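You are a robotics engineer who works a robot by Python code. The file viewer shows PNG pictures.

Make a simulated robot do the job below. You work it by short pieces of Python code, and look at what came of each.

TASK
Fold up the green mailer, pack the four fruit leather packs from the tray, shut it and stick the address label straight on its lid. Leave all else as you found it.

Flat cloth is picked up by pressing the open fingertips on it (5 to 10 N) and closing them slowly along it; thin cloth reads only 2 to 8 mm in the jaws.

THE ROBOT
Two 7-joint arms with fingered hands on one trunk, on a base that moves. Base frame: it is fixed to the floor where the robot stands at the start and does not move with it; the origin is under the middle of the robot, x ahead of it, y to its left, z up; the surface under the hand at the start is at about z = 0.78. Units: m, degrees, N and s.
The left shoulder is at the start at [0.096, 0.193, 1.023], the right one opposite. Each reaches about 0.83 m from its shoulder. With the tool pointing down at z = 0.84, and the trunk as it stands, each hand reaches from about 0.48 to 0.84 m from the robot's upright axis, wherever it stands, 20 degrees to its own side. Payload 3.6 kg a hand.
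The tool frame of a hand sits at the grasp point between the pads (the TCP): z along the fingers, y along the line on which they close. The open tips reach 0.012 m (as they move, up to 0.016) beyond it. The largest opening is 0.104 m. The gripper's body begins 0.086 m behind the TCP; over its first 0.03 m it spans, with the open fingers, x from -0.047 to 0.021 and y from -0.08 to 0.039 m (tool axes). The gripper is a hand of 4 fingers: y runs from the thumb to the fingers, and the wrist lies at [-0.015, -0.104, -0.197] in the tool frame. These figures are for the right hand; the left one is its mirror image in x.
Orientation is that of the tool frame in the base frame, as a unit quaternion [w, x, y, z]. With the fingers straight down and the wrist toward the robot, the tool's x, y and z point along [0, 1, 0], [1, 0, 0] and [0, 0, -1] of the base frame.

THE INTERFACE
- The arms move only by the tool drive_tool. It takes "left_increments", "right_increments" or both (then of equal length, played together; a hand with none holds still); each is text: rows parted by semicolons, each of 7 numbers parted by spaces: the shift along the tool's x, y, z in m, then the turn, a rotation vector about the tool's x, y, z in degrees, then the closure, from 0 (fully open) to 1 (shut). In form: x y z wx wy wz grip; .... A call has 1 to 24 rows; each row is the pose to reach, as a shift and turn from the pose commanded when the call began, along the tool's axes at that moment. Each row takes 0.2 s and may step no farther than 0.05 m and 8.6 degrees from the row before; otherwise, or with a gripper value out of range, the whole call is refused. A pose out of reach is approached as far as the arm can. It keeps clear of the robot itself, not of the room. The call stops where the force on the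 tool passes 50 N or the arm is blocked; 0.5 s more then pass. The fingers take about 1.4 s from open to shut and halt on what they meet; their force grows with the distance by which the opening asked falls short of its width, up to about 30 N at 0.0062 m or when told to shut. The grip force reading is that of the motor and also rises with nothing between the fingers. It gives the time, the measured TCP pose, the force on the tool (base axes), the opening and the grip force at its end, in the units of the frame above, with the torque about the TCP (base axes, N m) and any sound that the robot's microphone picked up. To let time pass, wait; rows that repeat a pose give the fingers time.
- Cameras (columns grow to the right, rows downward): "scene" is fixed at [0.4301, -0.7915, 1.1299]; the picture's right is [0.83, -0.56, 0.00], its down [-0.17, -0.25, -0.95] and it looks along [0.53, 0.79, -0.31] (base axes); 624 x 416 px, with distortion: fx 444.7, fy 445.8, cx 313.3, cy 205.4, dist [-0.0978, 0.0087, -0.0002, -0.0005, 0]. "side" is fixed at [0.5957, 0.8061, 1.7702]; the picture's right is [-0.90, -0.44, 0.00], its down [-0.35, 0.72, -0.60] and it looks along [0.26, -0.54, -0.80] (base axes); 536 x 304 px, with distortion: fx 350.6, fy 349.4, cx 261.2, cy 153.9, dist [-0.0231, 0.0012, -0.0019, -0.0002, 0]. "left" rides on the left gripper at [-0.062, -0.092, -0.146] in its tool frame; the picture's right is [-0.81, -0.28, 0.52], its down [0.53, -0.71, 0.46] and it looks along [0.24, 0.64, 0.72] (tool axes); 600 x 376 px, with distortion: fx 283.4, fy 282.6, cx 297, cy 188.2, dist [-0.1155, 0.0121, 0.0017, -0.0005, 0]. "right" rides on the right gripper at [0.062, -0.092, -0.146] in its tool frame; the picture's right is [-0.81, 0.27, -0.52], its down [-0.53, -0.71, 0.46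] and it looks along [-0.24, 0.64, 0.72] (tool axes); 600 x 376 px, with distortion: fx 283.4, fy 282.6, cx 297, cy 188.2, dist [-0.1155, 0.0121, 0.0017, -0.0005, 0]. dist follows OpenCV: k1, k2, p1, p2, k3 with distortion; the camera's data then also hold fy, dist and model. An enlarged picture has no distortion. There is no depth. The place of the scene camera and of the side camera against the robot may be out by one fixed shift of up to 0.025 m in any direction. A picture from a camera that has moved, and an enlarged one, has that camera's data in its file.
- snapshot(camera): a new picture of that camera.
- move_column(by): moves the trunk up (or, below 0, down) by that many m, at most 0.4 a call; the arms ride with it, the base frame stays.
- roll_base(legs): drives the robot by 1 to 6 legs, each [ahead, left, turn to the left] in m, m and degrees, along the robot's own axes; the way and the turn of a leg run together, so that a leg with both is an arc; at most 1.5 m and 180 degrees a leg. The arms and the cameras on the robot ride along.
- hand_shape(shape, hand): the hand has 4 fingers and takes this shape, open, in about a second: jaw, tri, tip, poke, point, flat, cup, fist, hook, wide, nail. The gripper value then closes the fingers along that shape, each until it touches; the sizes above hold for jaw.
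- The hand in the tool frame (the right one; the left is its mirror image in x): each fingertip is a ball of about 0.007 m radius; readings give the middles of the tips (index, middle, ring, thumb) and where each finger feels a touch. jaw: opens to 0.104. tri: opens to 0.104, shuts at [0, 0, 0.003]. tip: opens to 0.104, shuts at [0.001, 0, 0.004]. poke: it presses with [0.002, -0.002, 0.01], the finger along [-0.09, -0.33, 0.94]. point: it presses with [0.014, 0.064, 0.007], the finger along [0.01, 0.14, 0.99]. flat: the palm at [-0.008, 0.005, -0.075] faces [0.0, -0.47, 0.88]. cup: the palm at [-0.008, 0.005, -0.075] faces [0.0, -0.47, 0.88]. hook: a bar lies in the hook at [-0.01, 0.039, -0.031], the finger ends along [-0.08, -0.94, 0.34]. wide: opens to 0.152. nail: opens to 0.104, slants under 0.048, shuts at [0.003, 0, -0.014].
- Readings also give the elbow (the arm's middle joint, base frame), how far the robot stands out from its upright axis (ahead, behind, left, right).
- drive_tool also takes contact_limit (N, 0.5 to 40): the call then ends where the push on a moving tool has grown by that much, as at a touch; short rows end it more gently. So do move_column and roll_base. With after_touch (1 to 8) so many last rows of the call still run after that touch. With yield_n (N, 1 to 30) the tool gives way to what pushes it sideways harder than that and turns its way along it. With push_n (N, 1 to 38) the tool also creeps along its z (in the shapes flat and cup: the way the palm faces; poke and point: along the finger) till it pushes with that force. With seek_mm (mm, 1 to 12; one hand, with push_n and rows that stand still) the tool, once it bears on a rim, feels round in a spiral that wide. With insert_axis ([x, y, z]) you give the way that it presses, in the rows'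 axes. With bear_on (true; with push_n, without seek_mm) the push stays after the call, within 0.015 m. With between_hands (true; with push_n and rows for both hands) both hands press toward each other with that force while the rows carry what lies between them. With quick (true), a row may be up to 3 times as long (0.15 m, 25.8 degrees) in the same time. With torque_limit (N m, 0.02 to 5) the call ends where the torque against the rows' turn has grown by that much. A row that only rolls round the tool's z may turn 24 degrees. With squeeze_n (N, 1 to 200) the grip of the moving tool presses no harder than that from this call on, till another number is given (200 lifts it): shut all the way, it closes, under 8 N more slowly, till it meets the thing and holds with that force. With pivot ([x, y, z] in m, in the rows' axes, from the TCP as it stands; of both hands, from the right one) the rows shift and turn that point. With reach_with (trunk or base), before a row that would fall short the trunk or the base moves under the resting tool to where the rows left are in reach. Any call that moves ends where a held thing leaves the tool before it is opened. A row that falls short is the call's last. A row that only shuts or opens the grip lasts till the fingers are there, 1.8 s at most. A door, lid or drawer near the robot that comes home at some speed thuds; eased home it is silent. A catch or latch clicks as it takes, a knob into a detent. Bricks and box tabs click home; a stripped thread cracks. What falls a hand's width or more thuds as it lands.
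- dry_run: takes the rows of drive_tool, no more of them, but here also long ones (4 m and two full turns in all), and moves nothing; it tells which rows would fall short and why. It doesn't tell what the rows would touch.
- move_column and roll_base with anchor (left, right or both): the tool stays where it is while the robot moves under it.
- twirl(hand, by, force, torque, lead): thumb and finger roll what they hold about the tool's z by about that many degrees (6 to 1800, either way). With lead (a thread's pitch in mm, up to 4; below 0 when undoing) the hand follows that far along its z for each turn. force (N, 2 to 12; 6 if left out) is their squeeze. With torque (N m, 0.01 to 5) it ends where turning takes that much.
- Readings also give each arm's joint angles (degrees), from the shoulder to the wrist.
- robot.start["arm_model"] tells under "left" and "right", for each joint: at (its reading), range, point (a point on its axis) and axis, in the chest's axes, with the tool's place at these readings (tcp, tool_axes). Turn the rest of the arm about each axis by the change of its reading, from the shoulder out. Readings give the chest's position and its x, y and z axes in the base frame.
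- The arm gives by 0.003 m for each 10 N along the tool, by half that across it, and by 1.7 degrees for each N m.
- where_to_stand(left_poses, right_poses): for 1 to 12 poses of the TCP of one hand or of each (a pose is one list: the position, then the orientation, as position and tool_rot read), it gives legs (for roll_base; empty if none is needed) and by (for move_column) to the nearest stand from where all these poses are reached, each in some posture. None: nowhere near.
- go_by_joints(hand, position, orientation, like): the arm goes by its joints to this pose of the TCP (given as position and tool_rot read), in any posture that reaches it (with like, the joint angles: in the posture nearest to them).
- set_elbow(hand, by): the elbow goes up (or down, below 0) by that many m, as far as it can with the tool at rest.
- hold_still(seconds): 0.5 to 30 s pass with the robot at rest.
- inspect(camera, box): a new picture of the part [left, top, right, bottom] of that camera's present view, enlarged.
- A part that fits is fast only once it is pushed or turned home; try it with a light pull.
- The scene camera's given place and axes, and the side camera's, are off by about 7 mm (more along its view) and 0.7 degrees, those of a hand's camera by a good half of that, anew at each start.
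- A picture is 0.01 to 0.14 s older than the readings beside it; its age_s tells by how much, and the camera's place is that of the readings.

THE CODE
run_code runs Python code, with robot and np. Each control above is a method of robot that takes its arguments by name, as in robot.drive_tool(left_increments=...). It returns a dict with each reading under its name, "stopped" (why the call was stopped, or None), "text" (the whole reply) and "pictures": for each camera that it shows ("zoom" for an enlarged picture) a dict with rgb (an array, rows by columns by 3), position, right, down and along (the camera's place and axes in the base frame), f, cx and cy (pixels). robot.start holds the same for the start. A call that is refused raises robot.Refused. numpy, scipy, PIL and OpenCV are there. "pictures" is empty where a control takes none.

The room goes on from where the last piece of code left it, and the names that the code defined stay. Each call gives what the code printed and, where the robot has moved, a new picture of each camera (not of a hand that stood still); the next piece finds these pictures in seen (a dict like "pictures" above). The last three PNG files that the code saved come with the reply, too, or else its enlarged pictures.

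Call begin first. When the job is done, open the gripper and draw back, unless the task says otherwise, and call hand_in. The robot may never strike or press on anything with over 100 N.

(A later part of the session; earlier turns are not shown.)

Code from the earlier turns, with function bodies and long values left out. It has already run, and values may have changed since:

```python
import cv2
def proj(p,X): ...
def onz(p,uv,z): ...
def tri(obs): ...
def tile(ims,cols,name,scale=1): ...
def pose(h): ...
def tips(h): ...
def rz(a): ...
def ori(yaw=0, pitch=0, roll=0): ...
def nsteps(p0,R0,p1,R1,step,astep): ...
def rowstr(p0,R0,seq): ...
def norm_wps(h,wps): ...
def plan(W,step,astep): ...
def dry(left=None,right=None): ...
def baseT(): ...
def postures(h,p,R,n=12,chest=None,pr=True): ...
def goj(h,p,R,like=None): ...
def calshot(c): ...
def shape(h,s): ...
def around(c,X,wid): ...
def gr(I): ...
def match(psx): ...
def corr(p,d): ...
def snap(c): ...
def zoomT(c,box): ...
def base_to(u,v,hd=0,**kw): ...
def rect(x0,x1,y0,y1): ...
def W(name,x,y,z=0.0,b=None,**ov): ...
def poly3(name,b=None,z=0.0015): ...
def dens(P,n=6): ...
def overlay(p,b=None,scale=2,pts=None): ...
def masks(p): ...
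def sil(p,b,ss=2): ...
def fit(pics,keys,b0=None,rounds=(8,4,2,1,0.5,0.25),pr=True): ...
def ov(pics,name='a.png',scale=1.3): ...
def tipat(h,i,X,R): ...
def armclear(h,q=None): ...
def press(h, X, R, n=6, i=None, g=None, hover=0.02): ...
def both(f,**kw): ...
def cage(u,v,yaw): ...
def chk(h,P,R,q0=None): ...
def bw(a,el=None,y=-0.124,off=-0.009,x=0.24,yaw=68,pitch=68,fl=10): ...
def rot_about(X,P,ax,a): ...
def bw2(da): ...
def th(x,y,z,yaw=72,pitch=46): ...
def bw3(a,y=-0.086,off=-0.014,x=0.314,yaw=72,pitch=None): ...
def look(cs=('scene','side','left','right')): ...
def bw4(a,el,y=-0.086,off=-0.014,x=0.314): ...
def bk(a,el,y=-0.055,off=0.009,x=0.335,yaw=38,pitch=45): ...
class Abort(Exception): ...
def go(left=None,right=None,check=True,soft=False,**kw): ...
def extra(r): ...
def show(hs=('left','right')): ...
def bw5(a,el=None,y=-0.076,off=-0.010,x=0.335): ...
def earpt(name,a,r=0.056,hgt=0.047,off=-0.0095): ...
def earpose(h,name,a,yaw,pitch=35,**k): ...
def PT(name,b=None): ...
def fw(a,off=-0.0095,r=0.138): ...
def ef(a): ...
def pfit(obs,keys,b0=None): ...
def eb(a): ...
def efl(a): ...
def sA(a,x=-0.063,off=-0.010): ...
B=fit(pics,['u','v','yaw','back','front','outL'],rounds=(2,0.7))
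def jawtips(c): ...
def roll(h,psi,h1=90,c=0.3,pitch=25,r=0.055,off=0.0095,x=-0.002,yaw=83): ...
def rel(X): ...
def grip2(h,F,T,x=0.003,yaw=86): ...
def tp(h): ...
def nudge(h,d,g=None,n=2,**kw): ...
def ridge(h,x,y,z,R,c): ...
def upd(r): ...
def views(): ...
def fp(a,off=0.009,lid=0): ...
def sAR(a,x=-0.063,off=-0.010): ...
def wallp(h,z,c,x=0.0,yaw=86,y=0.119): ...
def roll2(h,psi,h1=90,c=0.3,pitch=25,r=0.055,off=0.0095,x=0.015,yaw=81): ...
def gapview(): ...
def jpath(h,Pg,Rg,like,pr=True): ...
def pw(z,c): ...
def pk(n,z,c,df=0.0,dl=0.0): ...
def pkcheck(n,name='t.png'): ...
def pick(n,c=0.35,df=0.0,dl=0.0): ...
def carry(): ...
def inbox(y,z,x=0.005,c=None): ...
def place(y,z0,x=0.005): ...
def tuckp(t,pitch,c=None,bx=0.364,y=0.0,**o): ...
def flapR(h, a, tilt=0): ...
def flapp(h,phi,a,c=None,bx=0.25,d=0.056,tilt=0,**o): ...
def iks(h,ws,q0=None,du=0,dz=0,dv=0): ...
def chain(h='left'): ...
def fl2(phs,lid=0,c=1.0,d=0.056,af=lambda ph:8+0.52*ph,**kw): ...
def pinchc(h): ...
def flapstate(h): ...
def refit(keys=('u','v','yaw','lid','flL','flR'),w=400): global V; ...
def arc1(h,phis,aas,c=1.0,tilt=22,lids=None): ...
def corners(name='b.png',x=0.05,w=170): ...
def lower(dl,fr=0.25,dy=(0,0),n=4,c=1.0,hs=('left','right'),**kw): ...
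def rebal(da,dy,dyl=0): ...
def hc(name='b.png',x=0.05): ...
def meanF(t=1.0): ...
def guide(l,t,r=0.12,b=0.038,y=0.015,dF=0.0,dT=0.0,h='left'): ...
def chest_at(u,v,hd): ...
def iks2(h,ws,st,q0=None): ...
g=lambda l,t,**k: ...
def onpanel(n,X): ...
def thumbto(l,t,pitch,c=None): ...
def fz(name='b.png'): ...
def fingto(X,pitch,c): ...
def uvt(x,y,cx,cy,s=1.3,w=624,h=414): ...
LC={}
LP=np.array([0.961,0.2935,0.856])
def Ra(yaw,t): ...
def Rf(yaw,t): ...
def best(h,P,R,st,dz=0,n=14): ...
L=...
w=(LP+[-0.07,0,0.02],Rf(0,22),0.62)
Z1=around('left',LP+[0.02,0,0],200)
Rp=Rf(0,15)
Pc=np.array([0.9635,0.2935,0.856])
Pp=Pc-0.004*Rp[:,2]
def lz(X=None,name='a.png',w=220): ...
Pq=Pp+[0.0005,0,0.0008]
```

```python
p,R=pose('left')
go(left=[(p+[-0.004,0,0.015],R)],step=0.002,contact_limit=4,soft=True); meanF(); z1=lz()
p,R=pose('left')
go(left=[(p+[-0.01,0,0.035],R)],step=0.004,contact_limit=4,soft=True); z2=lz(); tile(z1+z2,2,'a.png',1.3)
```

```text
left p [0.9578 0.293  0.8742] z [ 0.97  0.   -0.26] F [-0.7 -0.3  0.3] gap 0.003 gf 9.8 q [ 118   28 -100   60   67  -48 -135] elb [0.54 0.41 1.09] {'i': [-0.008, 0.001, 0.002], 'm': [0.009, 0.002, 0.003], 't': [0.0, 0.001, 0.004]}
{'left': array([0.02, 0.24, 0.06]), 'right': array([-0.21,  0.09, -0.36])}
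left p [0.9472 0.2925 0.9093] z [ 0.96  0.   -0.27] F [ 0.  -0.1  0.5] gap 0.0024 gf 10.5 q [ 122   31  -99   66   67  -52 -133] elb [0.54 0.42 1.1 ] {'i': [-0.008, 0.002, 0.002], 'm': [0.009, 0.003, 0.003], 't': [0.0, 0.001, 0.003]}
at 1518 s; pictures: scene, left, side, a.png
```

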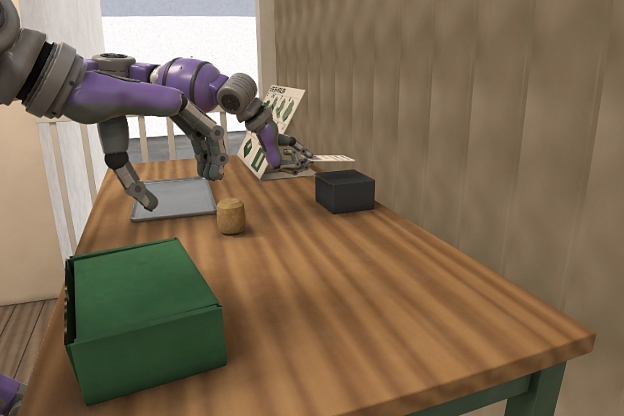

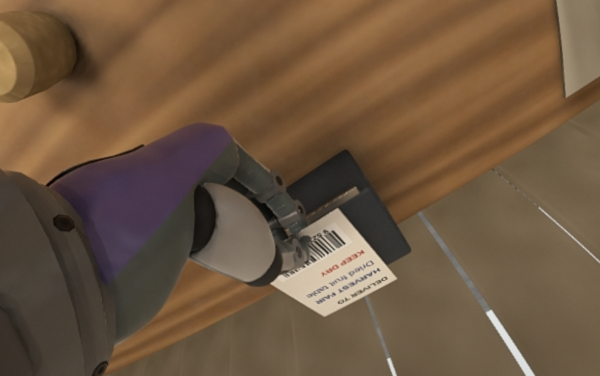

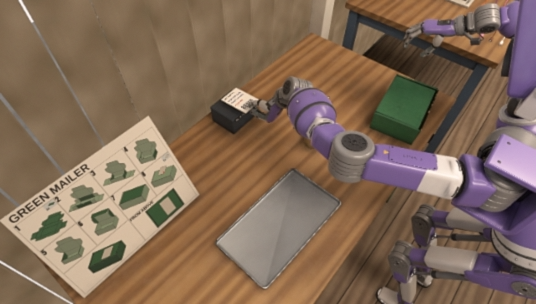

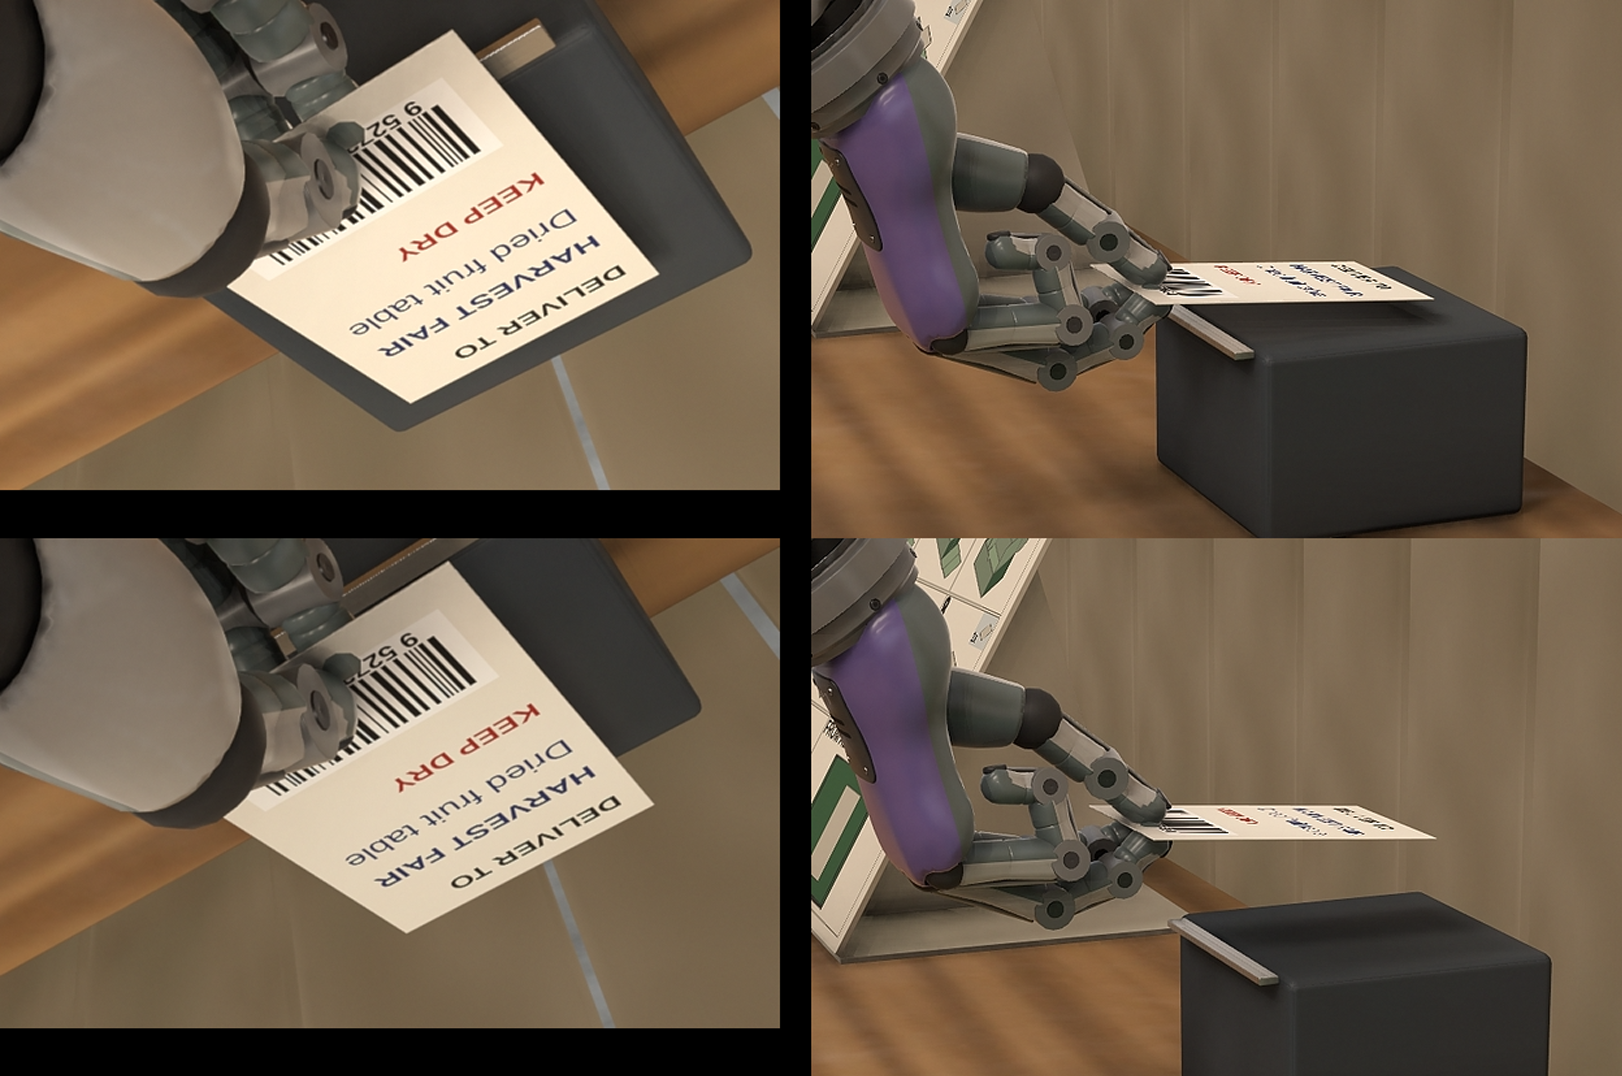

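```python
p,R=pose('left')
go(left=[(np.array([0.90,0.29,0.97]),R),(np.array([0.77,0.25,0.99]),Rf(0,20))],step=0.015,astep=3,soft=True)
base_to(-0.01,-0.21,0)
r=upd(robot.roll_base(legs=[[0,0,8]])); print(baseT()); show()
w=(W('base',-0.05,0,0.19),Rf(B['yaw'],22))
go(left=[w],right=[(np.array([0.60,-0.33,1.0]),ori(50,15),0.6)],step=0.015,astep=4,soft=True)
refit(('u','v','yaw'))
```

```text
left p [0.7695 0.2492 0.9892] z [ 0.94  0.   -0.34] F [ 0.4 -0.2 -0.7] gap 0.0025 gf 10.2 q [ 137   46  -99  114   68  -76 -107] elb [0.49 0.49 1.16] {'i': [-0.008, 0.002, 0.003], 'm': [0.009, 0.002, 0.002], 't': [-0.0, 0.001, 0.003]}
base [-0.0083 -0.2105  0.    ] None []
[-0.0071 -0.2116  7.6   ]
left p [0.5658 0.0288 0.9898] z [ 0.93  0.14 -0.34] F [ 0.2 -0.4  0.4] gap 0.0025 gf 9.8 q [ 137   46  -99  114   68  -76 -107] elb [0.25 0.22 1.16] {'i': [-0.008, 0.002, 0.003], 'm': [0.009, 0.002, 0.002], 't': [0.0, 0.002, 0.004]}
right p [ 0.4895 -0.443   0.9997] z [ 0.31  0.15 -0.94] F [-1.1 -0.3 -0.6] gap 0.052 gf 0.0 q [ 84 104 -47 135  74 -35  32] elb [ 0.12 -0.7   1.15] 
left p [ 0.5113 -0.1289  0.9692] z [ 0.92  0.13 -0.38] F [ 1.  -0.2  0.3] gap 0.0025 gf 10.1 q [135  22 -97 118  69 -86 -82] elb [0.32 0.12 1.17] {'i': [-0.008, 0.002, 0.004], 'm': [0.009, 0.002, 0.002], 't': [-0.0, 0.002, 0.002]}
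right p [ 0.5997 -0.328   1.0017] z [ 0.17  0.2  -0.96] F [0.7 0.4 0.1] gap 0.0425 gf 0.0 q [ 95  58 -43 102  86 -64  -6] elb [ 0.31 -0.62  1.04] 
fit {'u': 0.5617, 'v': -0.1202, 'yaw': 7.8} 4735
at 1529 s; pictures: scene, right, left, side, a.png
```

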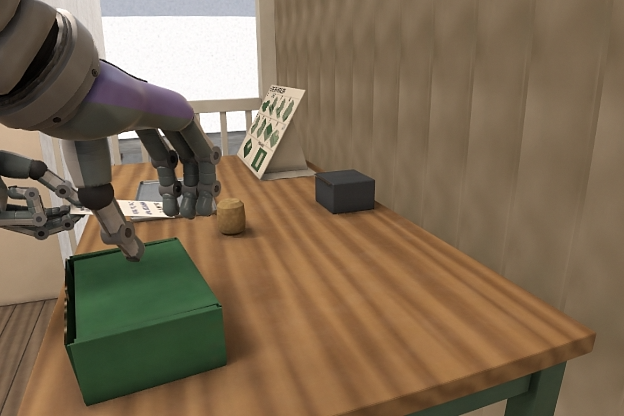

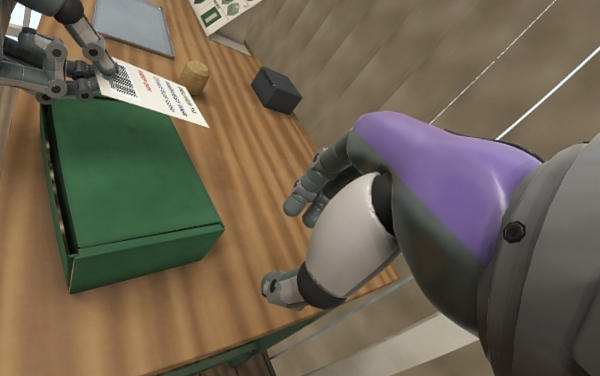

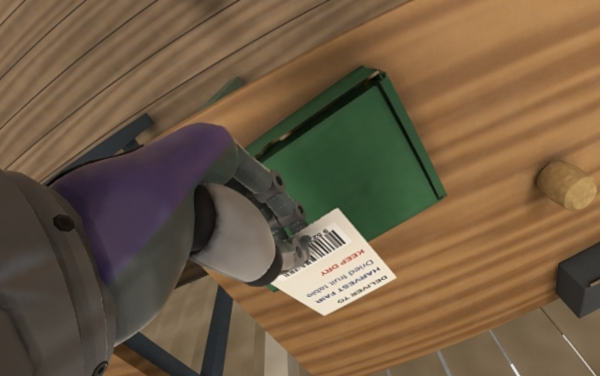

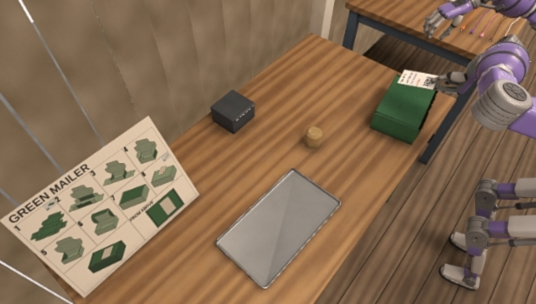

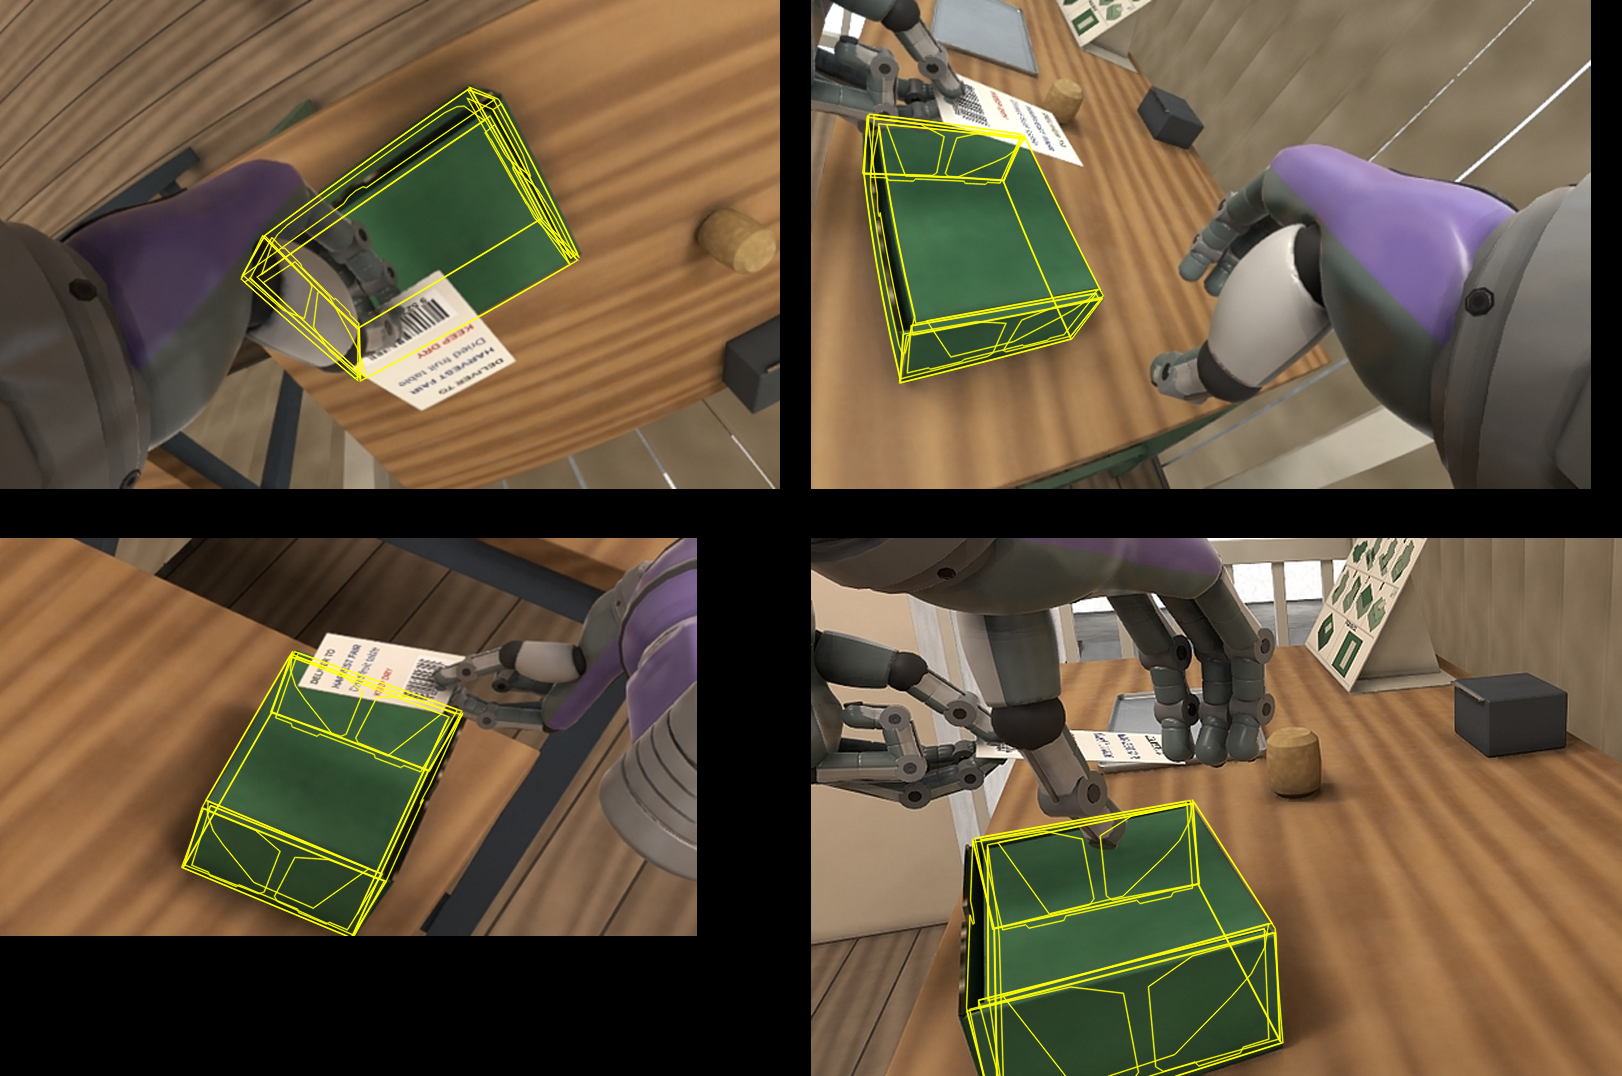

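```python
zc=zoomT('side',[125,183,195,235]); zs=zoomT('scene',[236,125,290,182])
tile([zc,zs],2,'a.png',1.5); print(zc['rgb'].shape,zs['rgb'].shape)
```

```text
(306, 536, 3) (414, 624, 3)
at 1529 s; pictures: a.png
```

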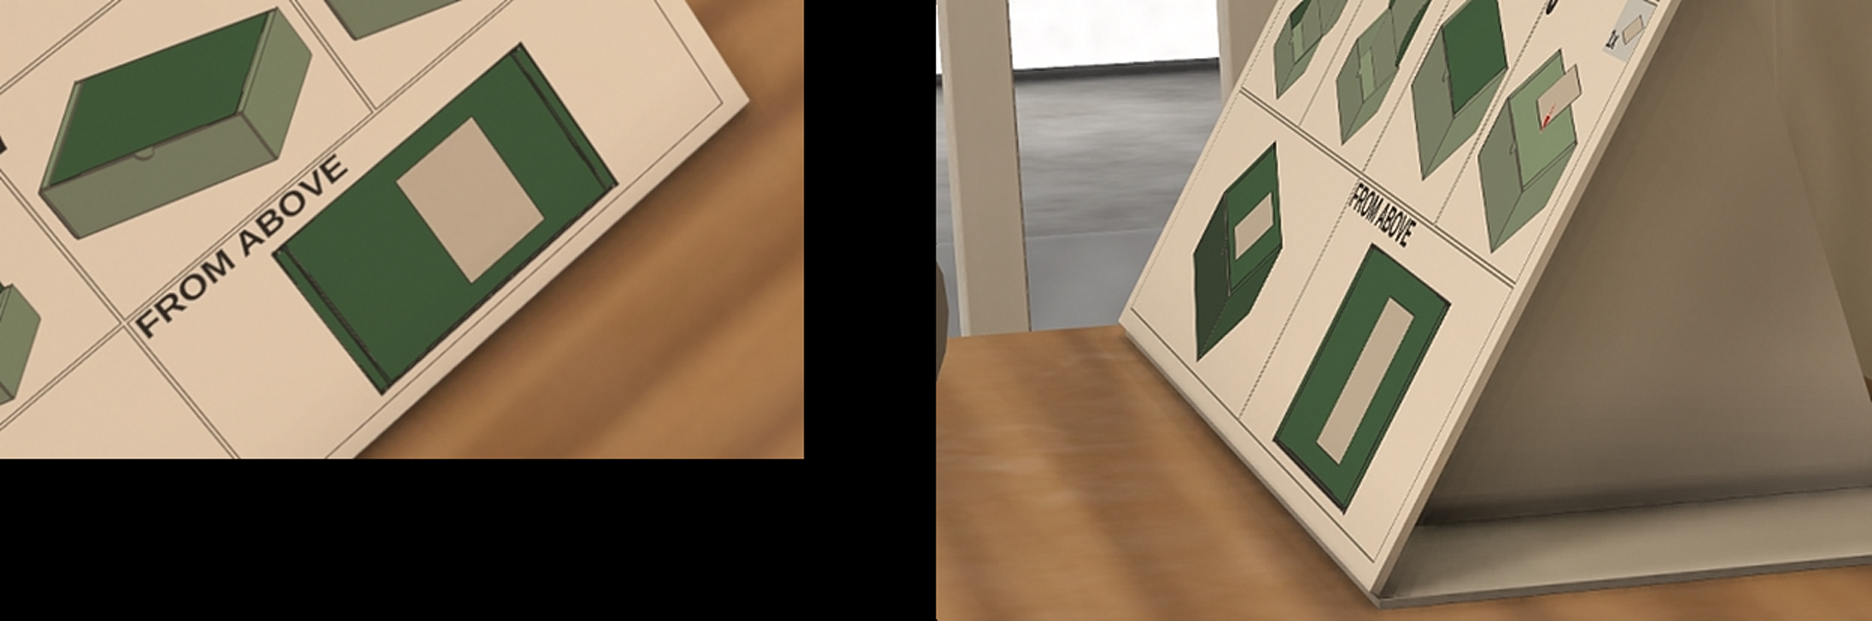

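```python
dst=np.float32([[0.079,0.122],[0.079,-0.122],[-0.079,-0.122],[-0.079,0.122]])
for src,lab in (([(272,253),(521,42),(619,184),(382,395)],[(396,181),(472,117),(544,219),(471,284)]),([(1372,244),(1451,303),(1344,515),(1272,440)],[(1390,297),(1414,315),(1339,464),(1317,443)])):
    Hm=cv2.getPerspectiveTransform(np.float32(src),dst); q=cv2.perspectiveTransform(np.float32([lab]),Hm)[0]; print(np.round(q,4),q.mean(0))
```

```text
[[ 0.0569  0.0179]
 [ 0.0564 -0.0573]
 [-0.0568 -0.0569]
 [-0.0571  0.0185]] [-0.0002 -0.0195]
[[ 0.0564  0.017 ]
 [ 0.0569 -0.0563]
 [-0.0564 -0.0573]
 [-0.0568  0.0144]] [ 0.     -0.0206]
at 1529 s; pictures: none, as the robot has not moved
```

```python
zc=zoomT('side',[75,232,140,280]); zd=zoomT('side',[128,158,188,196])
tile([zc,zd],2,'a.png',1.6)
```

```text
at 1529 s; pictures: a.png
```

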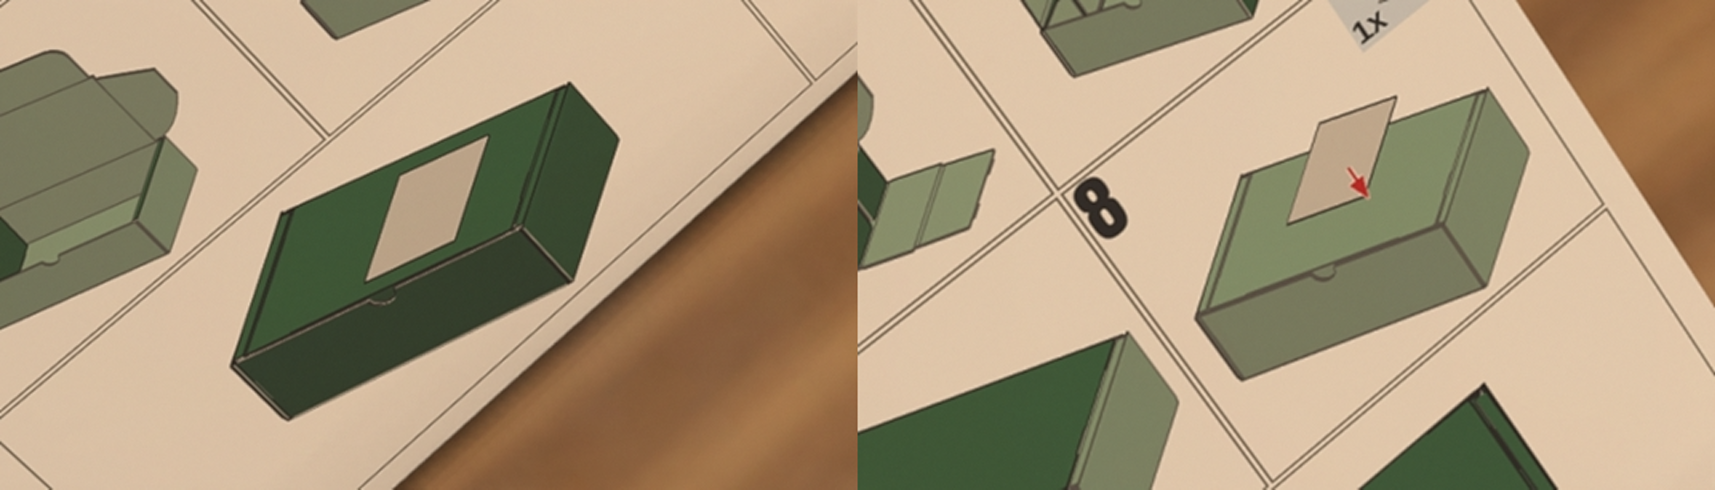

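```python
shape('right','tri')
RP_=rz(B['yaw'])@ori(80,3)
go(left=[(W('base',-0.047,-0.02,0.128),Rf(B['yaw'],26))],right=[(W('base',0.06,-0.08,0.20),RP_,0.62)],step=0.01,astep=4,soft=True)
ZL=around('left',W('base',0.0,0.0,0.09),340); ZR=around('right',W('base',0.0,-0.0,0.09),340); ZS=around('side',W('base',0,0,0.09),100); ZC=around('scene',W('base',0,-0.02,0.09),220)
tile([ZL,ZR,ZS,ZC],2,'a.png',1.5)
```

```text
left p [ 0.5197 -0.1466  0.9083] z [ 0.89  0.12 -0.43] F [ 0.5 -0.1 -0.6] gap 0.0025 gf 10.2 q [ 129   18 -101  112   65  -82  -82] elb [0.34 0.1  1.14] {'i': [-0.008, 0.002, 0.003], 'm': [0.009, 0.001, 0.001], 't': [0.001, 0.001, 0.003]}
right p [ 0.6321 -0.1912  0.9804] z [ 0.    0.05 -1.  ] F [ 1.   0.5 -0.5] gap 0.0396 gf 0.1 q [113  22 -54  58  94 -86 -47] elb [ 0.41 -0.45  1.07]
at 1533 s; pictures: scene, right, left, side, a.png
```

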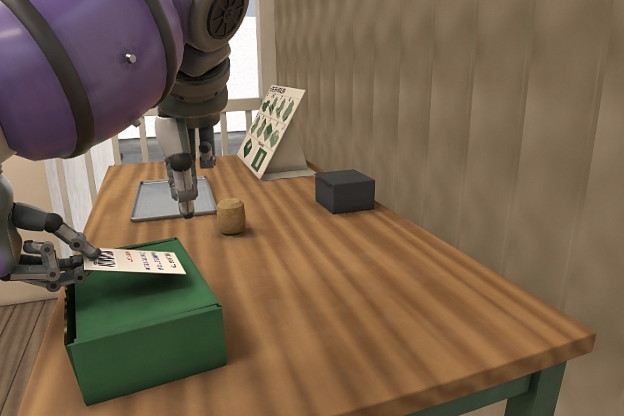

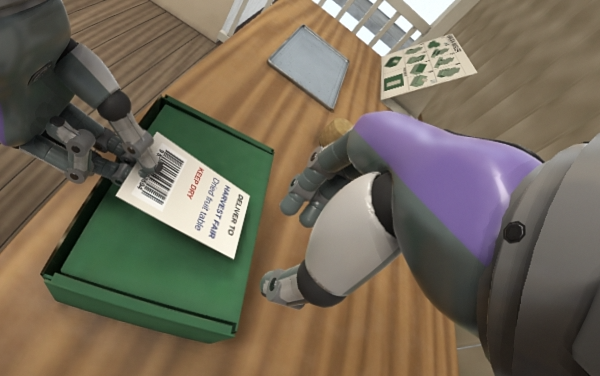

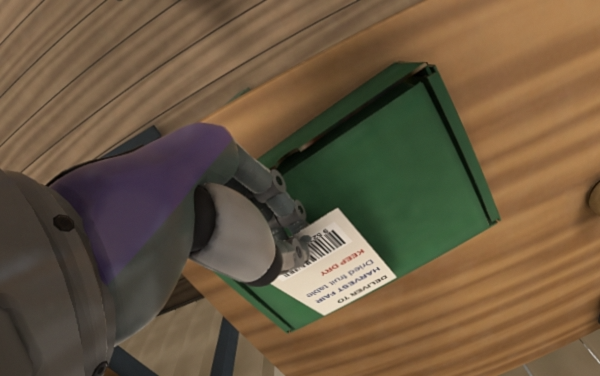

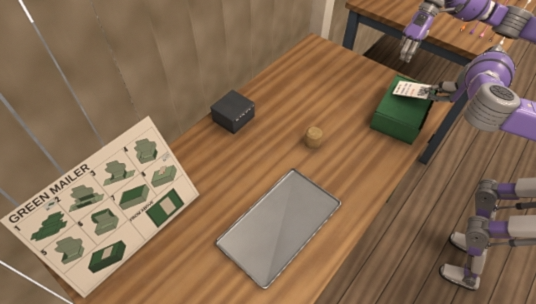

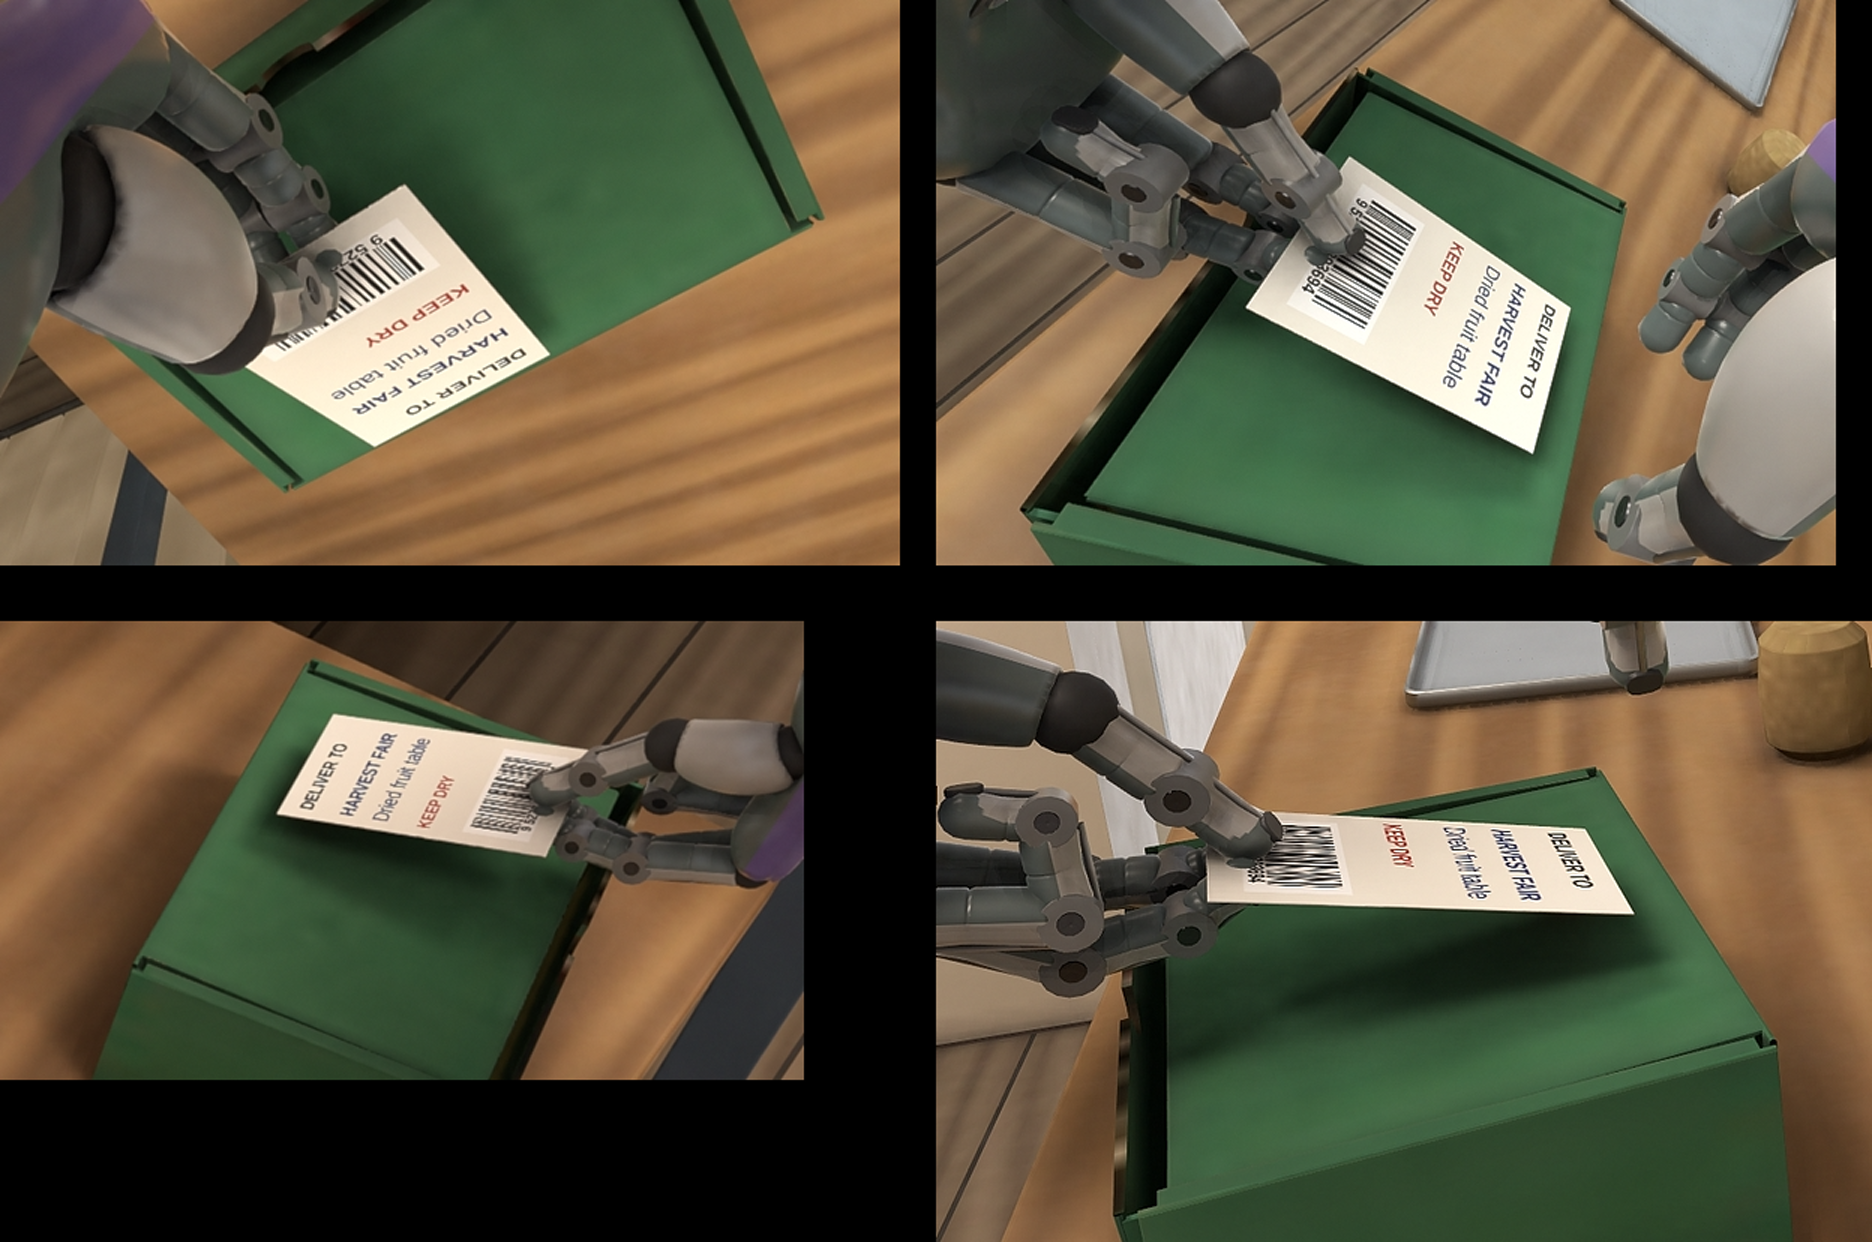

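```python
def T4(pics,d,s=1.5):
    cell=[(0,0),(1,0),(0,1),(1,1)]; o={}
    for k,v in d.items():
        X,res=tri([(p,uvt(*uv,*c,s=s)) for p,uv,c in zip(pics,v,cell) if uv is not None]); o[k]=X; print(k,np.round(rel(X),4),np.round(np.array(res),1).tolist())
    return o
C=T4([ZL,ZR,ZS,ZC],{'FL':[(550,354),(1571,308),(276,814),(1586,829)],'FR':[(375,446),(1533,453),(333,714),(1635,914)],'NL':[(405,184),(1350,157),(546,857),None],'NR':[None,(1246,308),None,(1207,902)],
 'bL':[(824,219),(1626,205),(133,965),(1597,768)],'bR':[(284,488),None,(307,660),(1777,1044)]})
ang=lambda a,b: np.degrees(np.arctan2(*(b-a)[[1,0]]))
print('label yaw',ang(C['NL'],C['FL']),ang(C['NR'],C['FR']),ang(C['FR'],C['FL'])-90,'box yaw',ang(C['bR'],C['bL'])-90,B['yaw'])
for k,uv in (('lidFR',(1085,499)),('lidFL',(1371,93))): print(k,np.round(rel(onz(ZR,uvt(*uv,1,0,s=1.5),0.7805+0.0755)),4))
```

```text
FL [0.0571 0.0151 0.0969] [[-4.2, 1.5], [-4.4, -3.1], [-4.7, 0.4], [2.4, -2.8]]
FR [ 0.0566 -0.0618  0.0986] [[-3.5, 1.3], [-5.0, -2.6], [-4.6, 0.4], [2.5, -3.1]]
NL [-0.0533  0.017   0.1269] [[-4.0, 3.6], [-5.3, -5.1], [-6.8, 1.3]]
NR [-0.053  -0.0596  0.1258] [[-5.2, -2.6], [6.6, -0.1]]
bL [0.0799 0.1207 0.0784] [[-7.6, 3.9], [-3.2, -3.6], [-4.3, 2.2], [1.9, -3.3]]
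bR [ 0.0795 -0.1217  0.0771] [[-0.3, 1.2], [-0.6, 0.9], [-0.7, 0.3]]
label yaw 6.8051111457670785 6.653422212723196 7.492270373590728 box yaw 7.734557123422022 7.8249999999999975
Traceback (most recent call last):
  File "code227", line 10, in <module>
    for k,uv in (('lidFR',(1085,499)),('lidFL',(1371,93))): print(k,np.round(rel(onz(ZR,uvt(*uv,1,0,s=1.5),0.7805+0.0755)),4))
                                                                             ~~~^^^^^^^^^^^^^^^^^^^^^^^^^^^^^^^^^^^^^^^^^^
  File "code65", line 17, in rel
    def rel(X): return rz(-B['yaw'])@(np.array(X)-np.array([B['u'],B['v'],0.7805]))
                       ~~~~~~~~~~~~~^^~~~~~~~~~~~~~~~~~~~~~~~~~~~~~~~~~~~~~~~~~~~~~
ValueError: matmul: Input operand 1 has a mismatch in its core dimension 0, with gufunc signature (n?,k),(k,m?)->(n?,m?) (size 1 is different from 3)
at 1533 s; pictures: none, as the robot has not moved
```

```python
C=T4([ZL,ZR,ZS,ZC],{'FL':[(550,354),None,(276,814),(1586,829)],'FR':[(375,446),None,(333,714),(1635,914)],'NL':[(405,184),None,(546,857),None],
 'bL':[(824,219),None,(133,965),(1597,768)],'bR':[(284,488),None,(307,660),(1777,1044)]})
print('label yaw',ang(C['NL'],C['FL']),ang(C['FR'],C['FL'])-90,'box yaw',ang(C['bR'],C['bL'])-90,B['yaw'])
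print(np.round([rel(t) for t in tips('left')],4))
```

```text
FL [0.0555 0.0159 0.0973] [[-4.0, -0.3], [-2.6, 1.5], [-1.2, -3.5]]
FR [ 0.0552 -0.061   0.0988] [[-3.6, -0.3], [-2.9, 1.5], [-1.0, -3.5]]
NL [-0.0567  0.0201  0.1321] [[0.1, 0.4], [0.1, 0.3]]
bL [0.0782 0.1216 0.0792] [[-6.0, 1.8], [-2.0, 3.2], [-1.5, -4.4]]
bR [ 0.0795 -0.1217  0.0771] [[-0.3, 1.2], [-0.6, 0.9], [-0.7, 0.3]]
label yaw 5.660153481797768 7.6397912323486565 box yaw 8.140403882469528 7.8249999999999975
[[-0.046  -0.0123  0.1198]
 [-0.0451 -0.0286  0.1192]
 [-0.1026 -0.0455  0.1609]
 [-0.0414 -0.0208  0.1305]]
at 1533 s; pictures: none, as the robot has not moved
```

```python
p,R=pose('left'); print('hand yaw',np.degrees(np.arctan2(R[1,2],R[0,2])),np.round(rel(p),4))
wL=(W('base',-0.0475,-0.0185,0.112),Rf(B['yaw']+0.6,24.5))
go(left=[wL],step=0.003,astep=1.5,soft=True); p,R=pose('left'); print('hand yaw',np.degrees(np.arctan2(R[1,2],R[0,2])),np.round(rel(p),4))
ZL=snap('left'); ZR=around('right',W('base',0.0,-0.02,0.09),420); ZS=around('side',W('base',0,0,0.09),100); ZC=around('scene',W('base',0,-0.02,0.09),220)
ZL=around('left',W('base',0.03,0.0,0.09),340)
def top(pic,z=0.0795,res=0.0004):
    xs=np.arange(0.11,-0.11,-res); ys=np.arange(0.14,-0.14,-res); X,Y=np.meshgrid(xs,ys,indexing='ij')
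    P=np.stack([X,Y,np.full_like(X,z)],-1).reshape(-1,3)@rz(B['yaw']).T+np.array([B['u'],B['v'],0.7805]); q=proj(pic,P).reshape(*X.shape,2).astype(np.float32)
    im=cv2.remap(pic['rgb'],q[...,0],q[...,1],cv2.INTER_CUBIC)
    f=lambda x,y:(int(round((0.14-y)/res)),int(round((0.11-x)/res)))
    for x in (0.08,0.059,-0.055): cv2.line(im,f(x,0.14),f(x,-0.14),(0,255,255),1)
    for y in (0.122,-0.122,0.018,-0.058): cv2.line(im,f(0.11,y),f(-0.11,y),(0,255,255),1)
    return im
tile([top(p) for p in (ZL,ZR,ZS,ZC)],2,'a.png',1.25)
```

```text
hand yaw 7.797034833164945 [-0.0452 -0.0204  0.1278]
left p [ 0.5148 -0.1453  0.8931] z [ 0.9   0.13 -0.42] F [0.1 0.  0.5] gap 0.0025 gf 9.5 q [ 127   18 -102  113   62  -82  -80] elb [0.34 0.1  1.13] {'i': [-0.009, 0.002, 0.003], 'm': [0.009, 0.002, 0.002], 't': [-0.0, 0.001, 0.003]}
hand yaw 8.219364126431131 [-0.05   -0.0184  0.1126]
at 1535 s; pictures: scene, left, side, a.png
```

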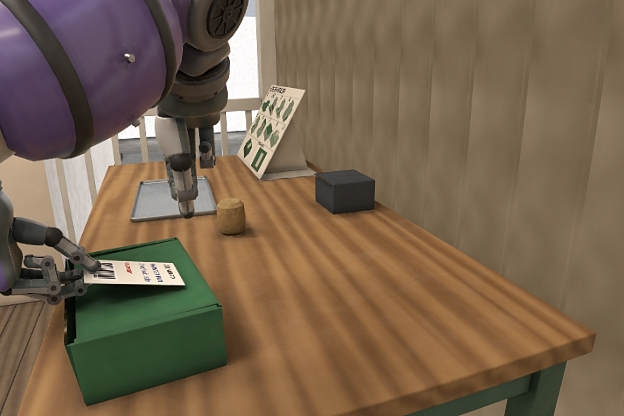

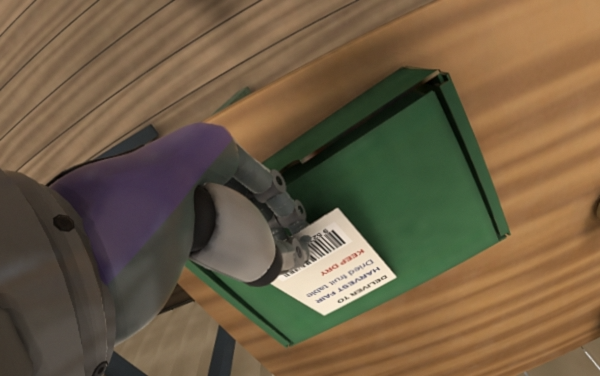

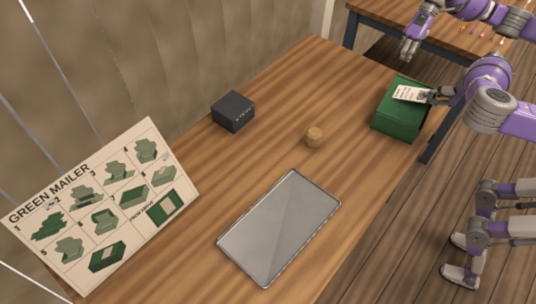

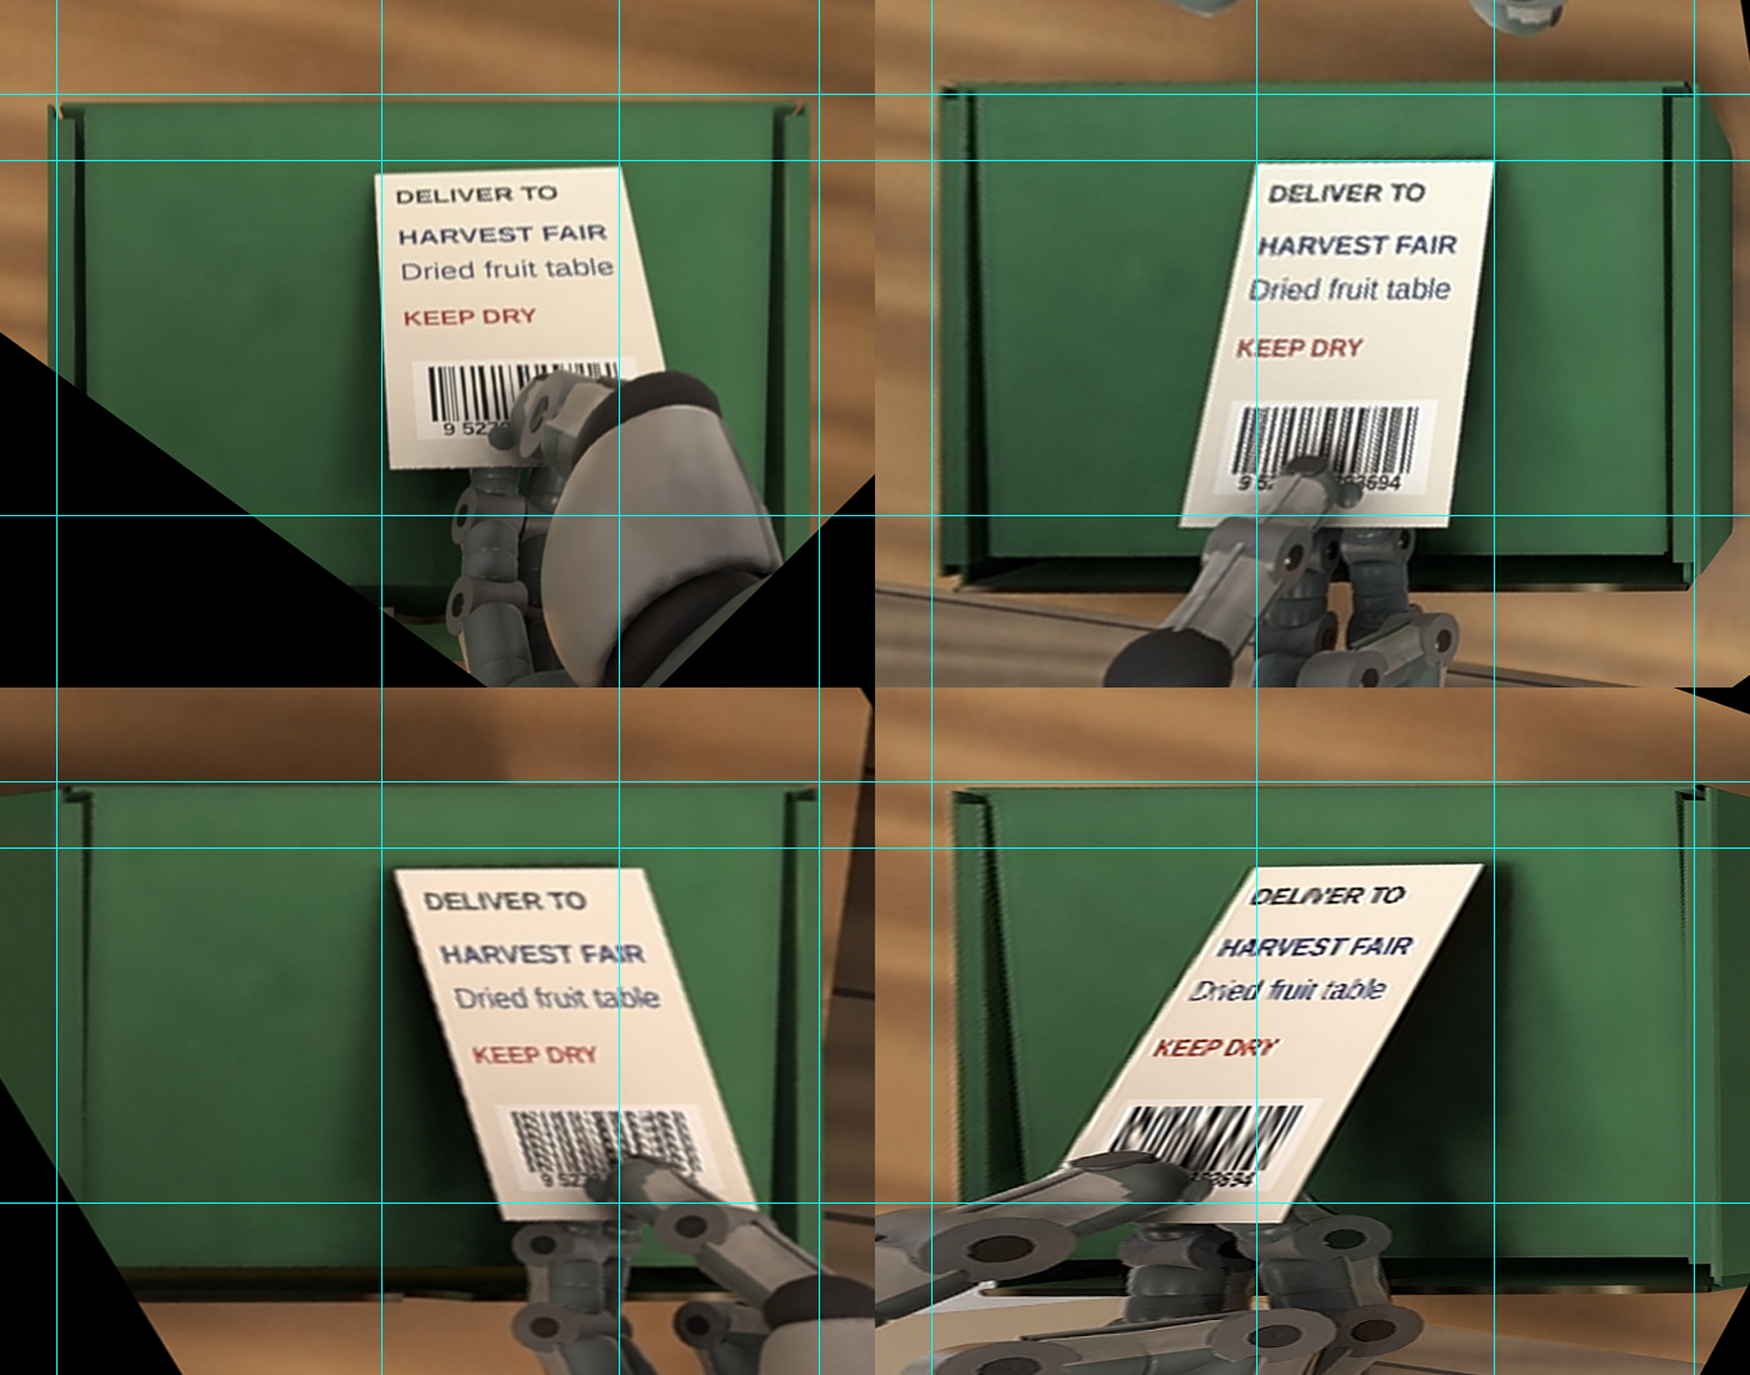

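```python
p,R=pose('left'); Rb=rz(B['yaw'])
go(left=[(p+Rb@[0.003,0,-0.0045],R)],step=0.0015,contact_limit=2,soft=True); print(np.round(rel(pose('left')[0]),4))
go(right=[(W('base',0.046,-0.02,0.115),rz(B['yaw'])@ori(86,0),0.66)],step=0.01,astep=3); tp('right')
def lv(name='a.png'):
    global ZL,ZR,ZS,ZC
    ZL=around('left',W('base',0.03,0.0,0.09),340); ZR=around('right',W('base',0.0,-0.02,0.09),420); ZS=around('side',W('base',0,0,0.09),100); ZC=around('scene',W('base',-0.02,-0.02,0.10),180)
    tile([ZL,ZR,ZS,ZC],2,name,1.3)
lv()
```

```text
left p [ 0.5188 -0.1442  0.8877] z [ 0.9   0.13 -0.42] F [0.3 0.1 1.1] gap 0.0025 gf 9.9 q [ 127   18 -103  112   62  -81  -80] elb [0.34 0.1  1.13] {'i': [-0.008, 0.002, 0.003], 'm': [0.009, 0.002, 0.002], 't': [0.0, 0.001, 0.003]}
[-0.0458 -0.0179  0.1072]
right p [ 0.6105 -0.1337  0.8956] z [-0.01 -0.   -1.  ] F [0.1 0.1 0.2] gap 0.0374 gf 0.1 q [106  15 -57  57  89 -81 -51] elb [ 0.41 -0.41  1.04] 
tips [0.0405, 0.0053, 0.1113] [0.0571, 0.0044, 0.1105] [0.071, -0.0281, 0.1703] [0.0446, -0.0457, 0.1125]
at 1539 s; pictures: scene, right, left, side, a.png
```

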